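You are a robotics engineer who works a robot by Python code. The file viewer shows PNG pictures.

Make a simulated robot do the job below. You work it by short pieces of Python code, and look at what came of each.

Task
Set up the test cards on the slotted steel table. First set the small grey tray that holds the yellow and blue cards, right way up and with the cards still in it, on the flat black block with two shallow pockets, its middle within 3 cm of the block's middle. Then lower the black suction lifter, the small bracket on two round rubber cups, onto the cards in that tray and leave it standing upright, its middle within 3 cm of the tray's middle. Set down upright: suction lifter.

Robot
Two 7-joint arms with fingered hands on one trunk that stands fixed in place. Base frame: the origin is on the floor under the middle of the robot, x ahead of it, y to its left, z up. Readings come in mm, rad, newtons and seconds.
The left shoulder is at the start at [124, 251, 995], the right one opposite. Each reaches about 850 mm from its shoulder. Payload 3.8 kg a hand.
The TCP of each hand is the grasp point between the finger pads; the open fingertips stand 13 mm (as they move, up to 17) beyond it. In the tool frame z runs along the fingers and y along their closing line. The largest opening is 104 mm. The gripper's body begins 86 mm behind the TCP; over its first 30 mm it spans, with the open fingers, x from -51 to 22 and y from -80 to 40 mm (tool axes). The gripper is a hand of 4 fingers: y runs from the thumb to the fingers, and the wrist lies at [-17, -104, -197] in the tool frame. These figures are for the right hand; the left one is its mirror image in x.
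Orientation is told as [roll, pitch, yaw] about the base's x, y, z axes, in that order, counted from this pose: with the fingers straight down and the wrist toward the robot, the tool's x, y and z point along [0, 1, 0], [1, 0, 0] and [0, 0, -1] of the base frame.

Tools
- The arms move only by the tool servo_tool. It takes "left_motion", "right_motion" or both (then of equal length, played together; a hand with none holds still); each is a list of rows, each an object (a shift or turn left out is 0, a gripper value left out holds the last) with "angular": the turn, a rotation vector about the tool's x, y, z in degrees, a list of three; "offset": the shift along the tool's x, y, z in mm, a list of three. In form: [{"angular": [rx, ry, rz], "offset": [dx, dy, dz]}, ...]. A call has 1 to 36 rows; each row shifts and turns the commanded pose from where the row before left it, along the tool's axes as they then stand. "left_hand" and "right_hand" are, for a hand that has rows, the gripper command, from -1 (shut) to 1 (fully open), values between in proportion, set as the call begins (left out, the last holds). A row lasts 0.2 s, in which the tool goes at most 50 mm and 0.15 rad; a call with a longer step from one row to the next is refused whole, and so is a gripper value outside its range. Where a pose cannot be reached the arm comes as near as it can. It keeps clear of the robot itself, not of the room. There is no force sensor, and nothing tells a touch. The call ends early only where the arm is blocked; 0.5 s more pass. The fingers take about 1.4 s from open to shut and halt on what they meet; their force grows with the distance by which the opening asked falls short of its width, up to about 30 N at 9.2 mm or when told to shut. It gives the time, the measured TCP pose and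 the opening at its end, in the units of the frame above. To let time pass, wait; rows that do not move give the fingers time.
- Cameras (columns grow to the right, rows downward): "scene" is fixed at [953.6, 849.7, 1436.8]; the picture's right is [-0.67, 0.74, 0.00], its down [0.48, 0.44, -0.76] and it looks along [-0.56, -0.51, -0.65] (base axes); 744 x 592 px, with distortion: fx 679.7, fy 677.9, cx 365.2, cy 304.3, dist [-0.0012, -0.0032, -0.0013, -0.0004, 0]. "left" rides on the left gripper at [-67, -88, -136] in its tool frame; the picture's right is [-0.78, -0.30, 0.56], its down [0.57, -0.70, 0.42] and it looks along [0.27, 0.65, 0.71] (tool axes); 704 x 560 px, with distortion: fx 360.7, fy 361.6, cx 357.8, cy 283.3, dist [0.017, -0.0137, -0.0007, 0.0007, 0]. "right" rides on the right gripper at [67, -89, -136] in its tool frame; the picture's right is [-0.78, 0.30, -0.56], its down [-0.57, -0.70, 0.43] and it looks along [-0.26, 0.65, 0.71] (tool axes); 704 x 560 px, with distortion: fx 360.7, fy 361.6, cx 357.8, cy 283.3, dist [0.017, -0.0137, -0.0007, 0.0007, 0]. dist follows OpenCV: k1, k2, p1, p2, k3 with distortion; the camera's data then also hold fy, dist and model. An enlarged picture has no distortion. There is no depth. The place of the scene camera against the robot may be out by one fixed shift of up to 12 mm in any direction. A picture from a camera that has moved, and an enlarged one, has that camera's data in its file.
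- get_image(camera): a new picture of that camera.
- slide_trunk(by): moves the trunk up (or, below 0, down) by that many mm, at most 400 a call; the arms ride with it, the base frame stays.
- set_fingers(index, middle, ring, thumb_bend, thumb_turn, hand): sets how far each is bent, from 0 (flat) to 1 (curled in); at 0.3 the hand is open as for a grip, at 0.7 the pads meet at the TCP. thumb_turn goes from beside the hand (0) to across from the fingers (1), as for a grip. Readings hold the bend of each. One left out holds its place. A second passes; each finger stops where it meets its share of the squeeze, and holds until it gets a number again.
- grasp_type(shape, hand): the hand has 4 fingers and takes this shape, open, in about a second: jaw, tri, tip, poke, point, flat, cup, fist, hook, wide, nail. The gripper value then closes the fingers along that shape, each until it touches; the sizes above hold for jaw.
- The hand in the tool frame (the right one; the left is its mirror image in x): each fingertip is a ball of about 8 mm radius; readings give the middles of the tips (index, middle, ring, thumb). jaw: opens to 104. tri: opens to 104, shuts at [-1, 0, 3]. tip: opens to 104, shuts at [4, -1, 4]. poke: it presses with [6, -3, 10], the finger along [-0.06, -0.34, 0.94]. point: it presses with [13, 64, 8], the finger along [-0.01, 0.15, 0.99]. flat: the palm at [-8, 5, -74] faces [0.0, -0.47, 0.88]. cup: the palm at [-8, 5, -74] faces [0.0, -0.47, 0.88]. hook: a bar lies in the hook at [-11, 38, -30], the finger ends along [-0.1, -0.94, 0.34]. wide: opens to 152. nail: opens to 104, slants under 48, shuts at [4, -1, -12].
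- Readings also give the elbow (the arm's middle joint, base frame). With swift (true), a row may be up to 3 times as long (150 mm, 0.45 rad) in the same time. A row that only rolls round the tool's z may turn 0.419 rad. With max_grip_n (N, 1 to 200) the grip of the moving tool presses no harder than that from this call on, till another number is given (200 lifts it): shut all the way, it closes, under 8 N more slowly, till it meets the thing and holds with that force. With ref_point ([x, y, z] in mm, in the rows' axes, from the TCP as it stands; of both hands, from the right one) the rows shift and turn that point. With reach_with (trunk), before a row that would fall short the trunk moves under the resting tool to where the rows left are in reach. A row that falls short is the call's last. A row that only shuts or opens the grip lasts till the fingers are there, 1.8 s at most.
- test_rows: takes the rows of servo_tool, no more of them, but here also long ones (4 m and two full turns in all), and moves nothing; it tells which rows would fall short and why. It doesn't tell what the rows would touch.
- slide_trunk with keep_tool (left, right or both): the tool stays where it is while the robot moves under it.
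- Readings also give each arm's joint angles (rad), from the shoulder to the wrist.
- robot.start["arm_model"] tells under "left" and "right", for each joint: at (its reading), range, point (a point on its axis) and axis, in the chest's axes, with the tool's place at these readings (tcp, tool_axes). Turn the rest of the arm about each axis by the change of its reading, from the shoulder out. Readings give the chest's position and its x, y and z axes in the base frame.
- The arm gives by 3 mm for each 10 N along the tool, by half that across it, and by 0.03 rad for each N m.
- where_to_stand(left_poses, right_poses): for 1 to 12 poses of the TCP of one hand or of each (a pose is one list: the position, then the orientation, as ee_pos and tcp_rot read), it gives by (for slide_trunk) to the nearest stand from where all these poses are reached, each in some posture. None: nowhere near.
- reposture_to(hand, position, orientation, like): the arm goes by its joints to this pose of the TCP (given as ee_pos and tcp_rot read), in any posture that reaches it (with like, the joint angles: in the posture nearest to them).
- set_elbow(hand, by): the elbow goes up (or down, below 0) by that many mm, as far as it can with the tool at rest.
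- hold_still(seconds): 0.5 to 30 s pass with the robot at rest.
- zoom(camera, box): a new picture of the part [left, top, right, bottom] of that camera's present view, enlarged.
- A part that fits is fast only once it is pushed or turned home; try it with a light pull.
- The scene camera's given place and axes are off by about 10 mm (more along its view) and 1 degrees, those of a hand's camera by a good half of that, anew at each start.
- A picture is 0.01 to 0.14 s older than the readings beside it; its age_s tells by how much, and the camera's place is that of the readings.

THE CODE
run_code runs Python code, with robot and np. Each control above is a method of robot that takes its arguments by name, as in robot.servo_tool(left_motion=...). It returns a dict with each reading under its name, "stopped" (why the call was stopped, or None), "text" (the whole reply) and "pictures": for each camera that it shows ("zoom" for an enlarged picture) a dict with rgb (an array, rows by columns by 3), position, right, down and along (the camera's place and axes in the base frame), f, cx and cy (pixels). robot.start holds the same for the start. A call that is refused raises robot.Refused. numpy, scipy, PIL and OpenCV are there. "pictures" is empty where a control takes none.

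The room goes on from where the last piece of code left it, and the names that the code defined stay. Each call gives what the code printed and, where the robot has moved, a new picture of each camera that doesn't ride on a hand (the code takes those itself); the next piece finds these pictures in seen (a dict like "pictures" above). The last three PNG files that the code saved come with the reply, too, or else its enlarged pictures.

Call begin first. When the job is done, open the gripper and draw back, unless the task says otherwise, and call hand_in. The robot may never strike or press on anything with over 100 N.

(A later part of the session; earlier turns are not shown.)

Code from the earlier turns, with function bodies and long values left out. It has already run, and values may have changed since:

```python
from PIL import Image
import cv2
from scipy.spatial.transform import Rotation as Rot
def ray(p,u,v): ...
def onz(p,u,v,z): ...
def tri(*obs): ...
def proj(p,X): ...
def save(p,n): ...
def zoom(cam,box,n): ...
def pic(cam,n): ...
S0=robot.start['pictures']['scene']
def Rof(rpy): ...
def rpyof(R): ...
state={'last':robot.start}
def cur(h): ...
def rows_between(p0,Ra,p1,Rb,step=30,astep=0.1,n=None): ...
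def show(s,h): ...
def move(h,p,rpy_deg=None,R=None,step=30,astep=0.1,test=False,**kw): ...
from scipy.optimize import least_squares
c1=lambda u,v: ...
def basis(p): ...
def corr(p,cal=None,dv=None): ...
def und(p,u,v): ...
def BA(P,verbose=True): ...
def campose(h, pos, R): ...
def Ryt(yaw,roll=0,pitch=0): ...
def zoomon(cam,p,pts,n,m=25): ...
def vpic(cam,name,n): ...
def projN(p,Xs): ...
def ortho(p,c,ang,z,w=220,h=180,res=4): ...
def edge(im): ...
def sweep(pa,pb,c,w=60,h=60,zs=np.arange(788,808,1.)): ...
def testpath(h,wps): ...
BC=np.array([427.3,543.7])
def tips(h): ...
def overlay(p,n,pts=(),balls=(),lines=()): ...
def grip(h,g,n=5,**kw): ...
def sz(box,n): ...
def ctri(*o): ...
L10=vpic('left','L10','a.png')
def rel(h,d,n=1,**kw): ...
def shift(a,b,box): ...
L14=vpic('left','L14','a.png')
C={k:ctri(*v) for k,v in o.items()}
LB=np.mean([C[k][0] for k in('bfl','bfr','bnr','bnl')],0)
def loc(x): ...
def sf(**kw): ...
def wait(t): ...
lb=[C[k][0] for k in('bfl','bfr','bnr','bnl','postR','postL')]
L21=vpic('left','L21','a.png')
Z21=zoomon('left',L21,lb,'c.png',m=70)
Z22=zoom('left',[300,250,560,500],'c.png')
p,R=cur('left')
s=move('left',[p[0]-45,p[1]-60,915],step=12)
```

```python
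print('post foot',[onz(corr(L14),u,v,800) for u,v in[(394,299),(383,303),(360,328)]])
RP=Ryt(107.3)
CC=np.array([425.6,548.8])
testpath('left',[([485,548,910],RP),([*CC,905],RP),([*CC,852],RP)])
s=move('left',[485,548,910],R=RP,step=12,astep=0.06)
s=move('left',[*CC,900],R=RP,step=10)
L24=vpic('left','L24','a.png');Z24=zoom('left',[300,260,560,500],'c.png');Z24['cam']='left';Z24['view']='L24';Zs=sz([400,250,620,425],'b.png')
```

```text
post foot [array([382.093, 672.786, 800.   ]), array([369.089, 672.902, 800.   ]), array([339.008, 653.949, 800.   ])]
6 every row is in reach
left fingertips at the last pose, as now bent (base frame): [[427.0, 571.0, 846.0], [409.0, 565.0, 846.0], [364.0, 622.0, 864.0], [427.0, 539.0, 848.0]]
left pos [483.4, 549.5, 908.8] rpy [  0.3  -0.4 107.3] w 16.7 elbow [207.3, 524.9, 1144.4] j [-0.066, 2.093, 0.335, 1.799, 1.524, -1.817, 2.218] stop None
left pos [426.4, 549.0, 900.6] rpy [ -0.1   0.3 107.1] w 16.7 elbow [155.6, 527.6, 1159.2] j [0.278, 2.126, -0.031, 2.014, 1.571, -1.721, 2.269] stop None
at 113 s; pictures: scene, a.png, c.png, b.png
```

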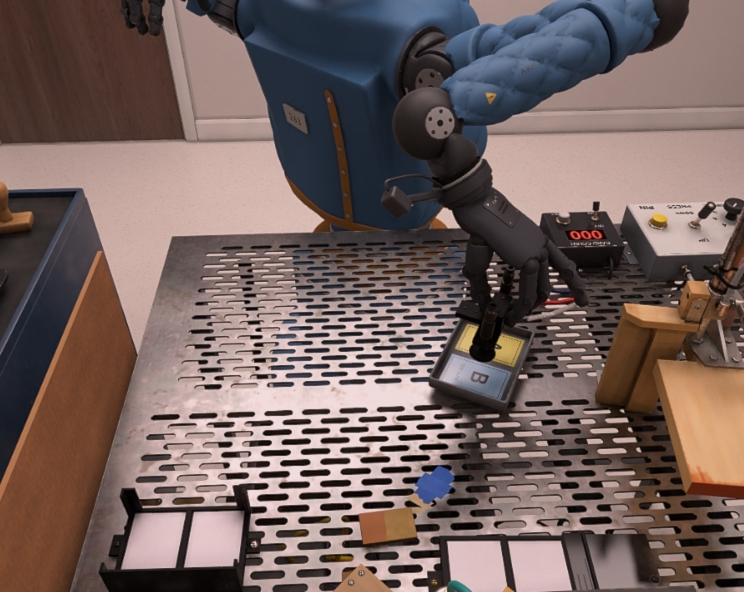

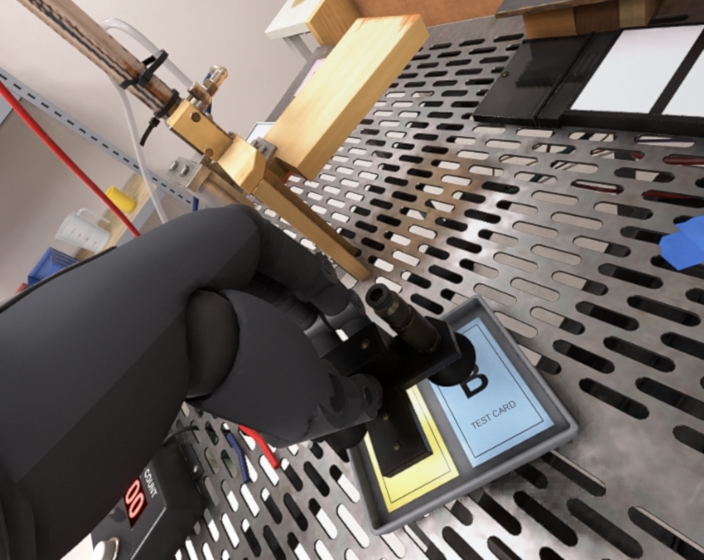

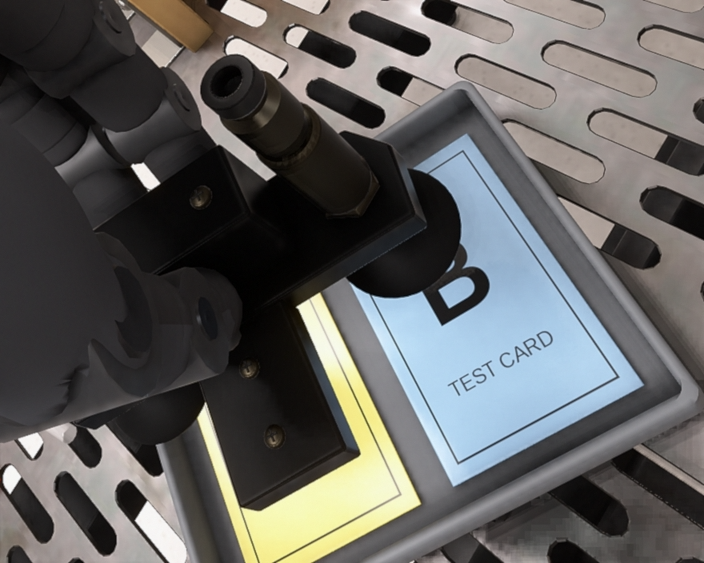

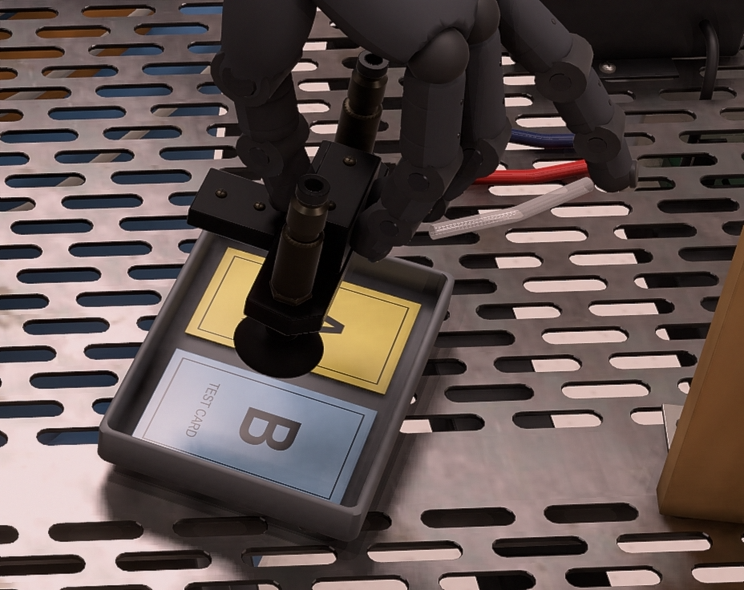

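```python
M={k:loc(C[k][0]) for k in('postR','postL','scrR','scrL','tabs1','tabs2','tabR','tabL','bfr','bnr')}
M={k:np.array([v[0],v[1],LB[2]-v[2]]) for k,v in M.items()}   # in tool-like axes, origin on the block's top
M['cupR']=np.array([-34.5,-3.7,48.7]);M['cupL']=np.array([34.5,-3.7,48.7])
def fitL(obs,p0,R0_):
    def f(x):
        R=R0_@Rot.from_rotvec(x[3:]).as_matrix();r=[]
        for k,p,u,v in obs: r+=list(proj(corr(p),p0+x[:3]+R@M[k])-[u,v])
        return r
    res=least_squares(f,np.zeros(6),x_scale=[1,1,1,.02,.02,.02]);x=res.x
    R=R0_@Rot.from_rotvec(x[3:]).as_matrix();print('res',np.round(res.fun,1))
    return p0+x[:3],R
p,R=cur('left')
obs=[('postR',Z24,227,80),('scrR',Z24,201,196),('tabs1',Z24,273,436),('tabs2',Z24,249,369),('bfr',Z24,219,145),('bnr',Z24,249,209),('tabL',Z24,241,506),
('postR',Zs,313,187),('postL',Zs,373,61),('scrL',Zs,348,160),('tabs1',Zs,221,194),('tabs2',Zs,260,206)]
pl,Rl=fitL(obs,p+[0,0,5],R)
print(pl,np.degrees(rpyof(Rl)),'rel',R.T@(pl-p),np.degrees(Rot.from_matrix(R.T@Rl).as_rotvec()))
print([pl+Rl@M[k] for k in('cupR','cupL')])
obs2=[o for o in obs if o[1] is Z24];pl2,Rl2=fitL(obs2,p+[0,0,5],R);print(pl2,np.degrees(Rot.from_matrix(R.T@Rl2).as_rotvec()))
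obs2=[o for o in obs if o[1] is Zs];pl2,Rl2=fitL(obs2,p+[0,0,5],R);print(pl2,np.degrees(Rot.from_matrix(R.T@Rl2).as_rotvec()))
```

```text
res [ 1.5  1.8 -0.8  0.4  1.8 -0.3  1.1 -0.7 -0.6 -1.2  1.7  0.2  0.   1.3
  2.6 -1.2  0.5 -1.3  3.3  0.3  1.3 -2.2 -0.2 -1. ]
[424.399 554.068 906.347] [  1.067   2.852 108.372] rel [ 0.407  5.404 -5.775] [ 2.576  1.148 -1.208]
[array([458.212, 558.818, 857.258]), array([392.721, 537.134, 858.542])]
res [-0.1  0.1 -0.7  0.6  0.6 -0.9  0.7 -0.4 -0.3  0.1  1.  -0.2 -1.2  0.7]
[423.646 554.616 904.988] [ 3.939  1.198 -1.509]
res [-0.  -0.1 -1.3 -0.3  1.9  1.2  0.5 -0.9 -1.   0.1]
[423.913 553.325 905.166] [ 2.146  1.332 -1.011]
at 113 s; pictures: none, as the robot has not moved
```

```python
Rrel=R.T@Rl;cupc=R.T@(pl+Rl@np.array([0,-3.7,48.7])-p);print(cupc)
RH=RP@Rrel.T
def tgt(z): return np.array([*CC,z])-RH@cupc
print(tgt(810.5),np.degrees(rpyof(RH)))
s=move('left',tgt(835),R=RH,step=6)
s=move('left',tgt(818),R=RH,step=4)
p,R=cur('left');print('cups',p+R@cupc)
L25=vpic('left','L25','a.png');Z25=zoom('left',[300,260,560,500],'c.png');Z25['cam']='left';Z25['view']='L25';Zs=sz([410,280,590,423],'b.png')
```

```text
[ 1.279 -0.49  42.701]
[426.425 547.54  853.196] [ -1.121  -2.588 106.118]
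left pos [427.0, 549.1, 878.5] rpy [ -1.   -2.5 106.1] w 16.7 elbow [162.4, 527.0, 1161.8] j [0.227, 2.119, -0.044, 2.068, 1.499, -1.691, 2.342] stop None
left pos [426.7, 546.2, 859.8] rpy [ -1.4  -2.6 106.2] w 16.7 elbow [165.1, 531.5, 1153.9] j [0.199, 2.1, -0.054, 2.096, 1.466, -1.672, 2.391] stop None
cups [426.097 547.516 817.102]
at 116 s; pictures: scene, a.png, c.png, b.png
```

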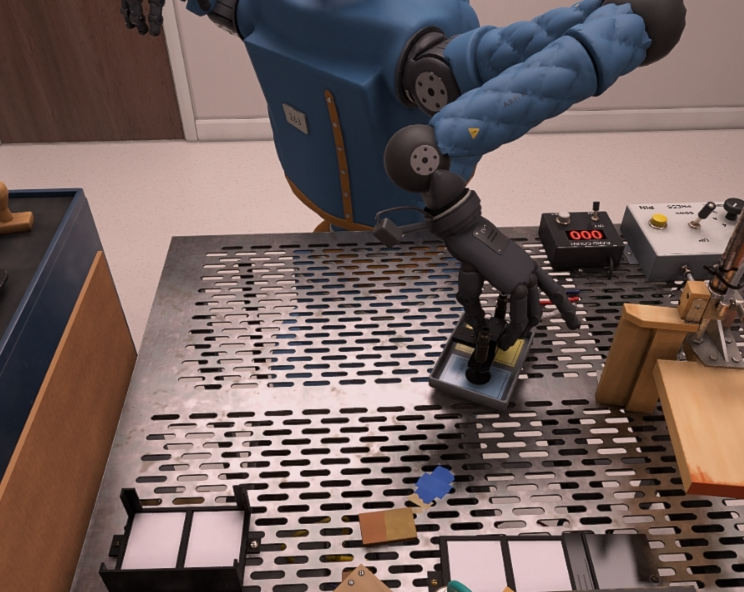

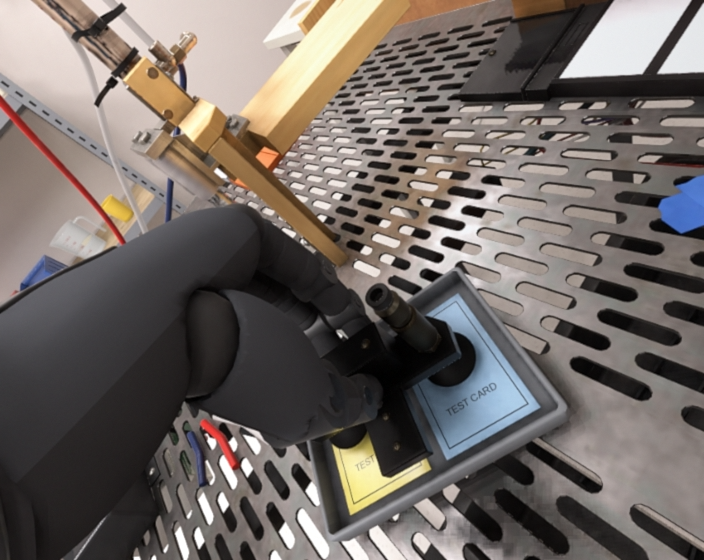

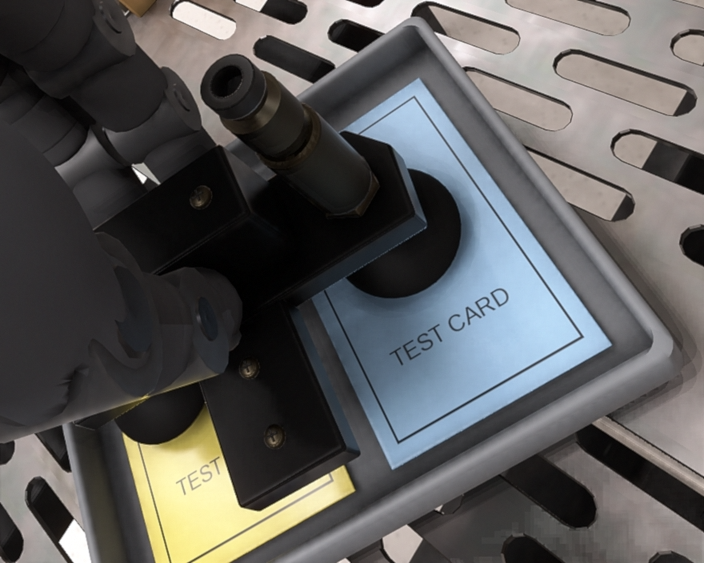

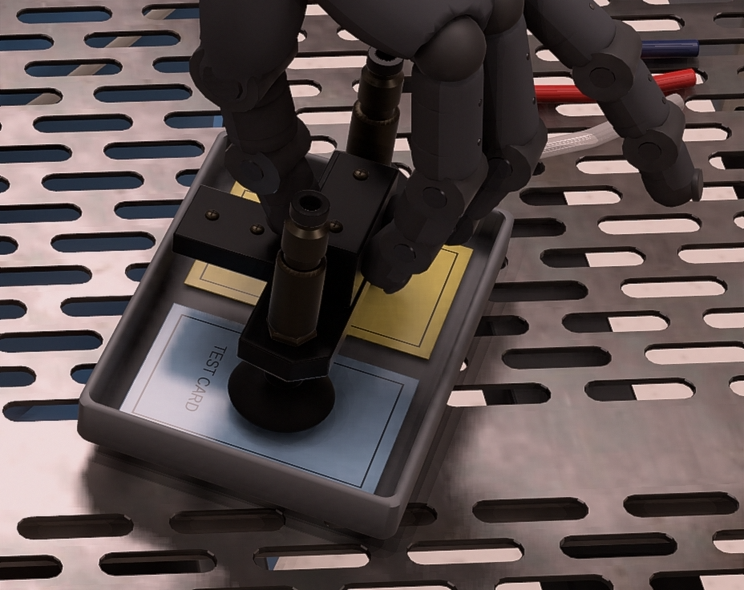

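```python
prevS,prevL=Zs,Z25
for d in(4,2.5,2):
    s=rel('left',[0,0,-d],3);p,R=cur('left')
    a=sz([410,280,590,423],'b.png');b=zoom('left',[300,260,560,500],'c.png')
    print('cups',p+R@cupc,'lifter in scene',shift(prevS,a,[225,300,345,440]),'tray in scene',shift(prevS,a,[70,380,200,480]),'lifter in hand',shift(prevL,b,[195,50,330,170]),'card in hand',shift(prevL,b,[400,280,600,420]))
    prevS,prevL=a,b
```

```text
left pos [427.3, 545.8, 856.4] rpy [ -1.4  -2.6 106.1] w 16.7 elbow [169.3, 529.3, 1150.1] j [0.187, 2.098, -0.052, 2.098, 1.461, -1.667, 2.4] stop None
cups [426.688 547.158 813.703] lifter in scene [-3.57  8.82] tray in scene [0.53 0.05] lifter in hand [ 0.58 -0.1 ] card in hand [-7.95 -5.72]
left pos [426.8, 546.3, 855.9] rpy [ -1.6  -2.7 106.2] w 16.6 elbow [169.3, 529.3, 1150.1] j [0.185, 2.096, -0.054, 2.098, 1.456, -1.665, 2.403] stop None
cups [426.296 547.734 813.204] lifter in scene [1.5  3.27] tray in scene [ 0.29 -0.12] lifter in hand [-0.06 -0.96] card in hand [-0.76  1.13]
left pos [427.2, 545.9, 855.4] rpy [ -1.8  -3.  106.2] w 16.7 elbow [173.6, 532.5, 1150.2] j [0.176, 2.096, -0.051, 2.098, 1.452, -1.663, 2.407] stop None
cups [426.747 547.616 812.714] lifter in scene [-1.41  0.03] tray in scene [0.08 0.15] lifter in hand [-1.18 -0.76] card in hand [-1.88 -0.81]
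at 118 s; pictures: scene, b.png, c.png
```

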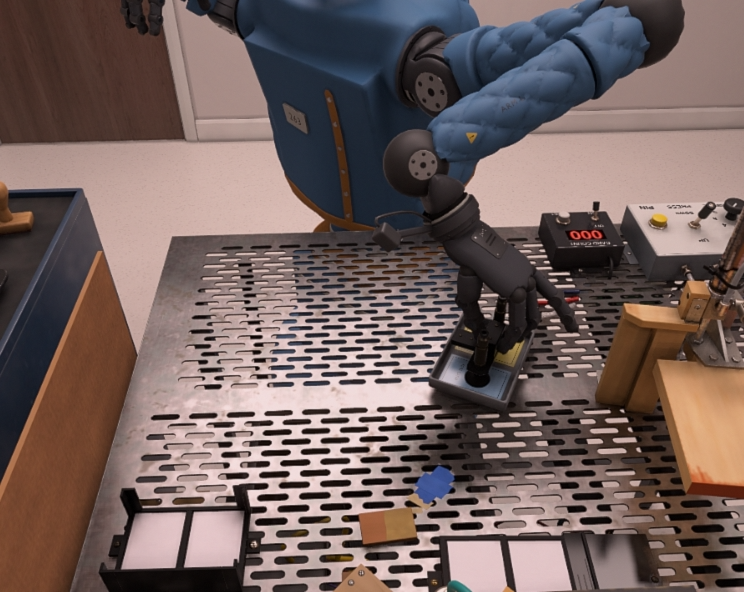

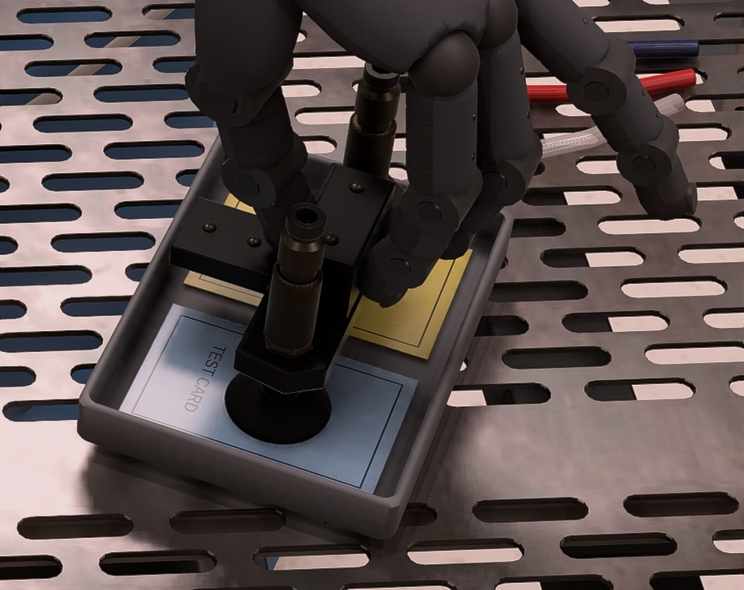

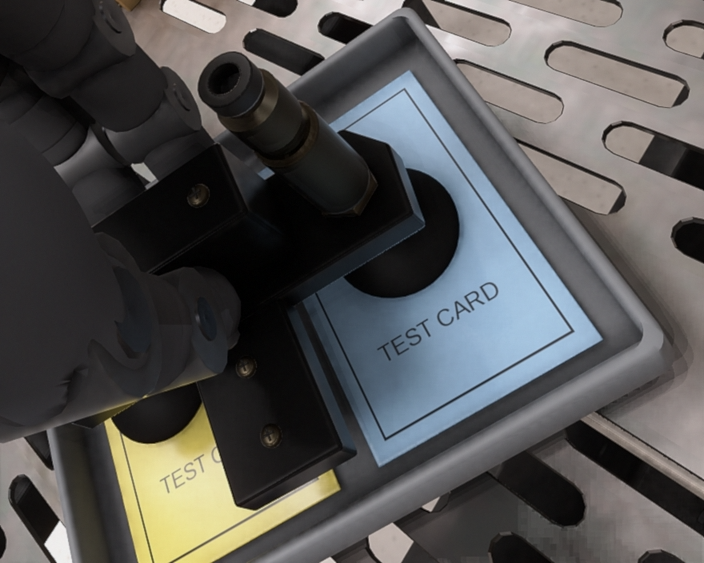

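```python
s=rel('left',[0,0,2.5],3)
s=sf(index=0.59,middle=0.59,thumb_bend=0.62);wait(1)
s=sf(index=0.55,middle=0.55,thumb_bend=0.56);wait(1.5)
show(state['last'],'left')
a=sz([410,280,590,423],'b.png');b=zoom('left',[300,260,560,500],'c.png')
```

```text
left pos [426.9, 543.8, 856.2] rpy [ -1.5  -2.8 106.2] w 16.7 elbow [173.0, 531.9, 1150.4] j [0.178, 2.098, -0.047, 2.098, 1.457, -1.665, 2.405] stop None
[0.59, 0.59, 0.1, 0.54, 1.0] 27.5 [[-8.9, 21.1, 3.8], [11.2, 22.1, 4.2], [36.3, 86.0, -12.5], [-0.2, -21.2, 3.2]]
   [0.59, 0.59, 0.1, 0.51, 1.0] 27.0 [[-9.3, 22.3, 3.4], [11.2, 22.1, 4.2], [36.3, 86.0, -12.5], [-0.1, -18.9, 3.0]]
[0.55, 0.55, 0.1, 0.5, 1.0] 39.8 [[-9.1, 27.1, 4.4], [11.1, 27.2, 3.7], [36.3, 86.0, -12.5], [-0.4, -27.3, 3.3]]
   [0.55, 0.55, 0.1, 0.54, 1.0] 37.2 [[-9.1, 27.1, 4.4], [11.1, 27.2, 3.7], [36.3, 86.0, -12.5], [-1.7, -25.4, 2.0]]
left pos [426.2, 545.7, 854.4] rpy [ -1.4  -2.5 106.2] w 37.2 elbow [170.2, 532.9, 1150.9] j [0.176, 2.094, -0.049, 2.098, 1.456, -1.663, 2.405] stop None
at 124 s; pictures: scene, b.png, c.png
```

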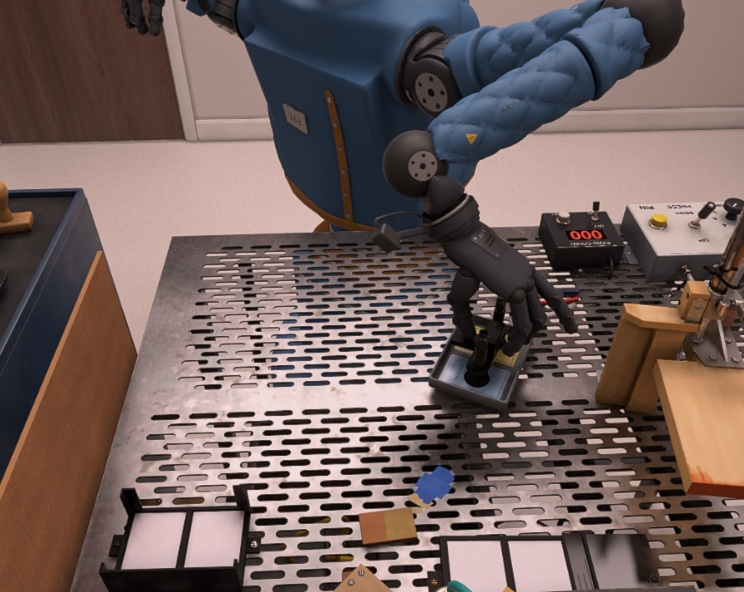

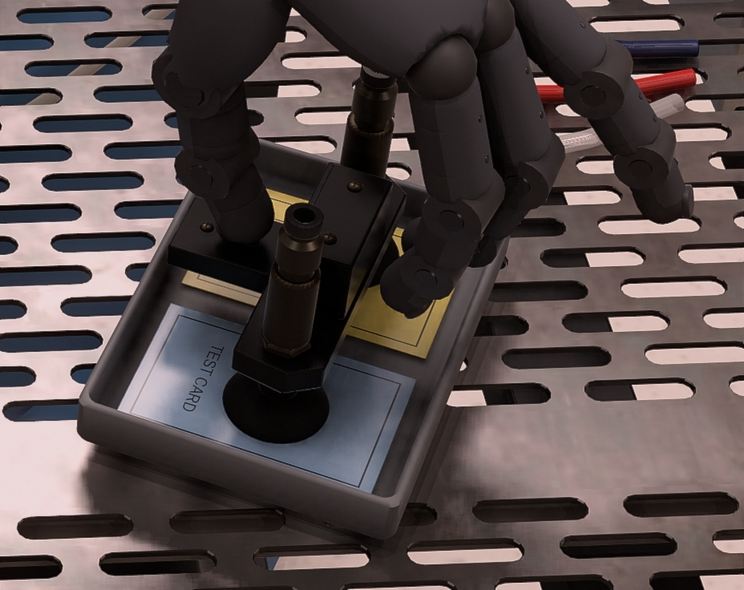

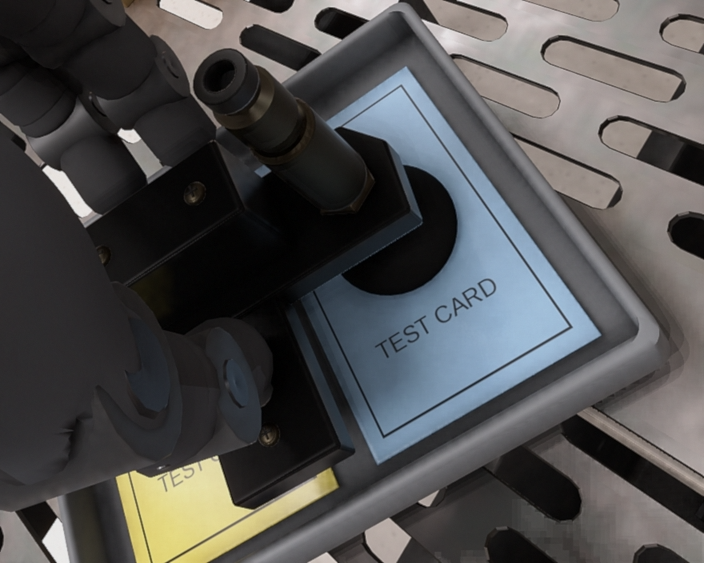

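```python
s=rel('left',[0,0,20],5)
s=rel('left',[0,0,80],8)
s=robot.grasp_type(shape='jaw',hand='left');state['last']=s
s=move('left',[440,500,980],[0,0,90],left_hand=1.0)
L26=vpic('left','L26','a.png')
tp=[np.array([*BC,822])+RP@np.array(v) for v in([66,48,0],[-66,48,0],[66,-48,0],[-66,-48,0],[35,0,-70],[-35,0,-70])]
Z26=zoomon('left',L26,tp,'c.png',m=15);Zf=sz([410,280,590,423],'b.png')
```

```text
left pos [426.9, 547.0, 872.9] rpy [ -1.5  -2.6 106.2] w 36.4 elbow [164.9, 528.7, 1158.2] j [0.222, 2.112, -0.045, 2.086, 1.487, -1.689, 2.367] stop None
left pos [427.3, 546.4, 954.8] rpy [ -1.5  -2.6 106.2] w 36.4 elbow [149.1, 497.4, 1200.5] j [0.312, 2.262, -0.016, 1.984, 1.646, -1.716, 2.206] stop None
left pos [438.2, 499.7, 979.5] rpy [ 0.3 -0.2 89.8] w 103.2 elbow [137.9, 496.2, 1208.0] j [0.356, 2.269, 0.101, 2.047, 1.686, -1.688, 2.009] stop None
at 130 s; pictures: scene, a.png, c.png, b.png
```

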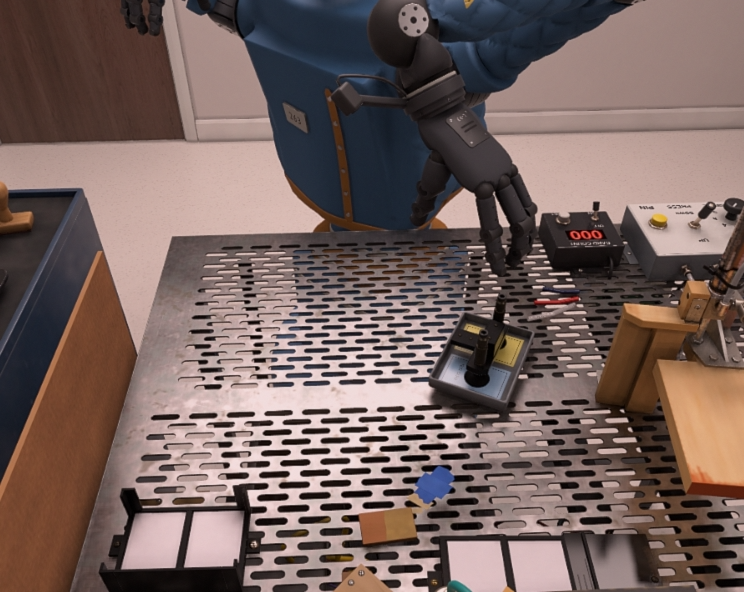

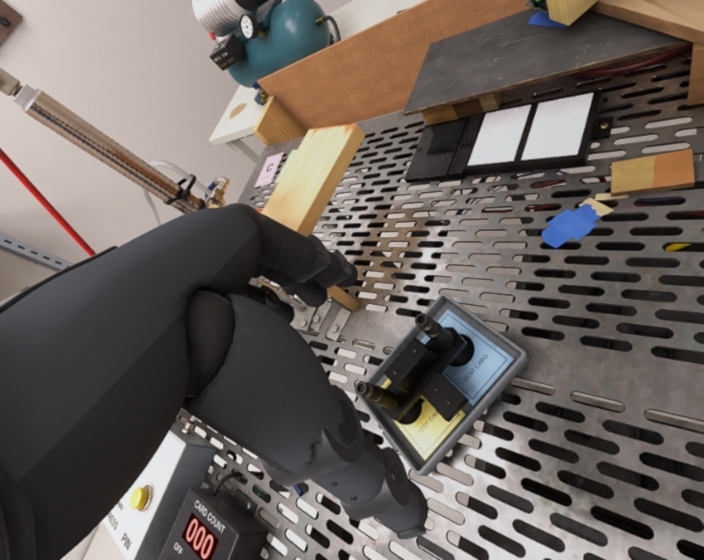

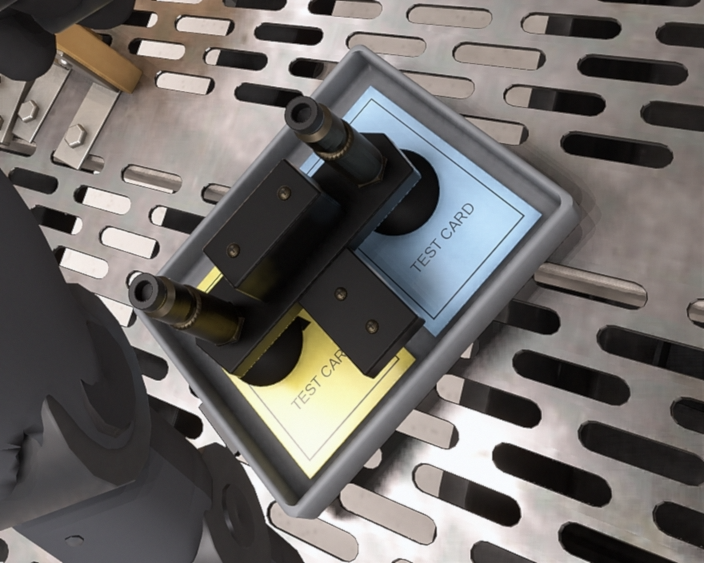

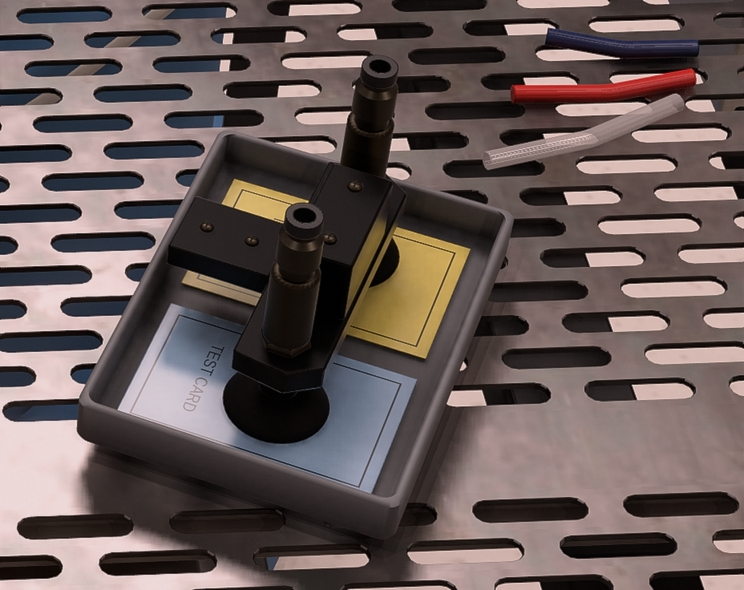

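```python
rim=dict(fr=ctri((Zf,397,504),(Z26,358,50)),nr=ctri((Zf,84,401),(Z26,569,202)),nl=ctri((Zf,225,133),(Z26,295,511)))
print(rim);tcen=(rim['fr'][0]+rim['nl'][0])/2;print('tray',tcen,'off block',np.linalg.norm(tcen[:2]-BC))
obs=[('postR',Z26,301,112),('postL',Z26,143,291),('scrR',Z26,284,193),('scrL',Z26,234,250),('tabs1',Z26,372,326),('tabs2',Z26,341,293),
('postR',Zf,304,215),('postL',Zf,380,66),('scrL',Zf,355,186),('scrR',Zf,330,238),('tabs1',Zf,207,227),('tabs2',Zf,252,240)]
pl,Rl=fitL(obs,np.array([*CC,859.]),RP);print(pl,np.degrees(rpyof(Rl)))
for n,v in dict(cups=[0,-3.7,48.7],bbox=[0,-17.5,10]).items():
    x=pl+Rl@np.array(v);print(n,x,np.linalg.norm(x[:2]-tcen[:2]))
s=move('left',[420,420,1050],[0,0,45])
s=robot.hold_still(seconds=3);state['last']=s
Sf=vpic('scene','S','a.png')
d=np.abs(cv2.GaussianBlur(Sf['rgb'],(0,0),1.2).astype(int)-cv2.GaussianBlur(S0['rgb'],(0,0),1.2).astype(int)).max(2)
Image.fromarray(np.clip(d*4,0,255).astype('u1')).save('b.png')
Zf2=sz([410,280,590,423],'c.png');print(shift(Zf,Zf2,[200,180,400,450]))
```

```text
{'fr': (array([473.239, 607.088, 820.829]), [1.0, 1.0]), 'nr': (array([502.05 , 519.707, 821.508]), [0.6, 0.6]), 'nl': (array([382.021, 481.494, 822.133]), [0.5, 0.5])}
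tray [427.63  544.291 821.481] off block 0.676561457591117
res [-0.3  1.6  2.3  0.2 -1.1 -0.9 -1.9 -0.3 -2.  -1.3 -1.2 -0.4  0.1  0.5
 -1.4  2.2  0.1  0.3 -0.8  0.1 -0.4 -2.  -1.6  0. ]
[423.669 549.733 860.098] [ -0.626  -0.057 106.99 ]
cups [425.245 546.396 811.397] 3.181462943344625
bbox [428.885 533.038 850.081] 11.321848972537142
left pos [420.3, 420.8, 1049.4] rpy [-0.4  0.1 44.8] w 103.2 elbow [87.6, 517.8, 1172.2] j [0.646, 2.142, 0.274, 2.168, 1.765, -1.62, 1.356] stop None
[-0. -0.]
at 135 s; pictures: scene, a.png, b.png, c.png
```

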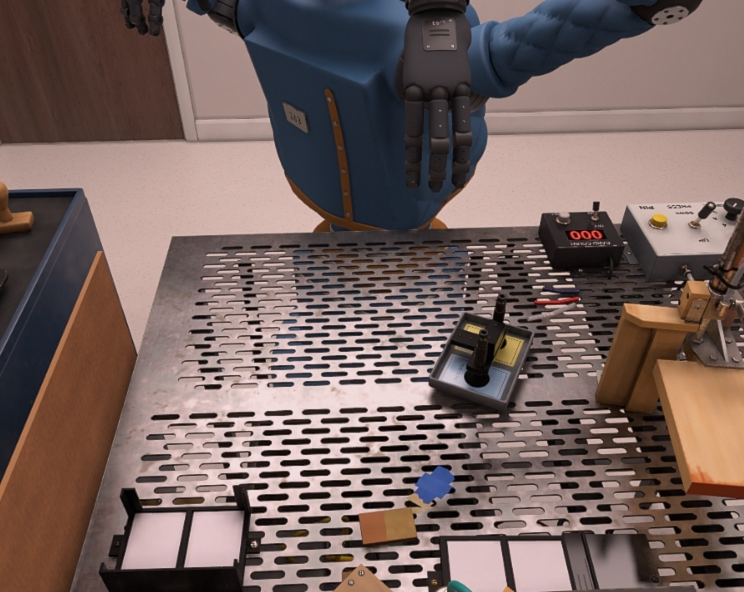

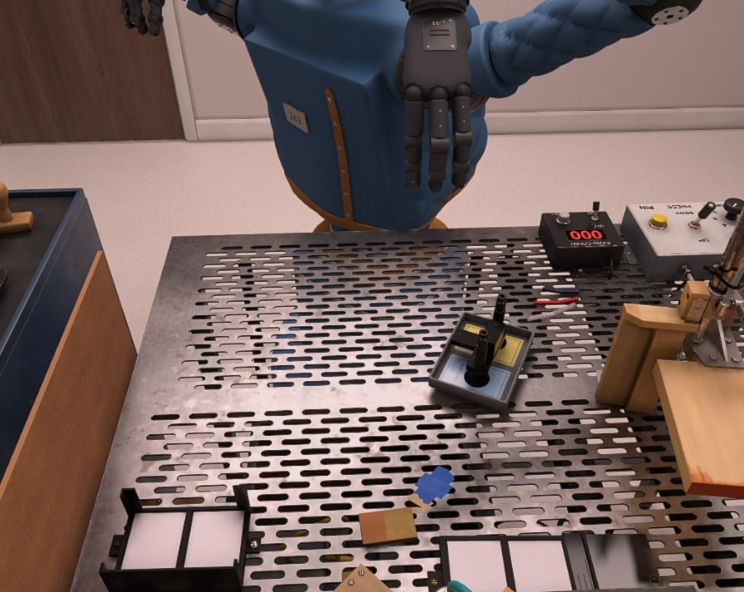

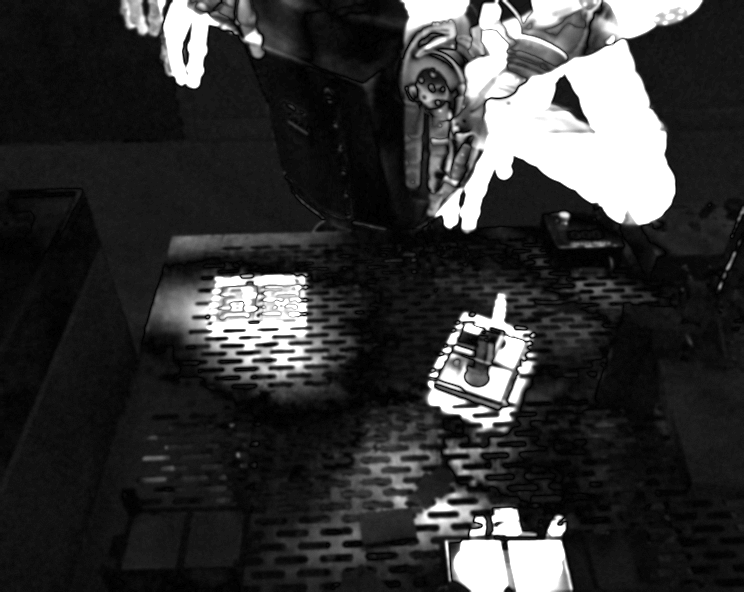

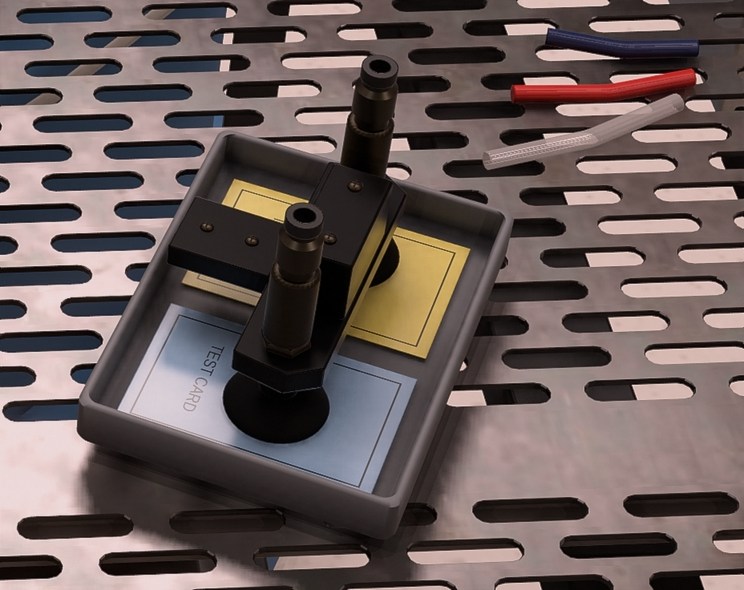

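Request:
hand_in()

```text
Handed in.
```

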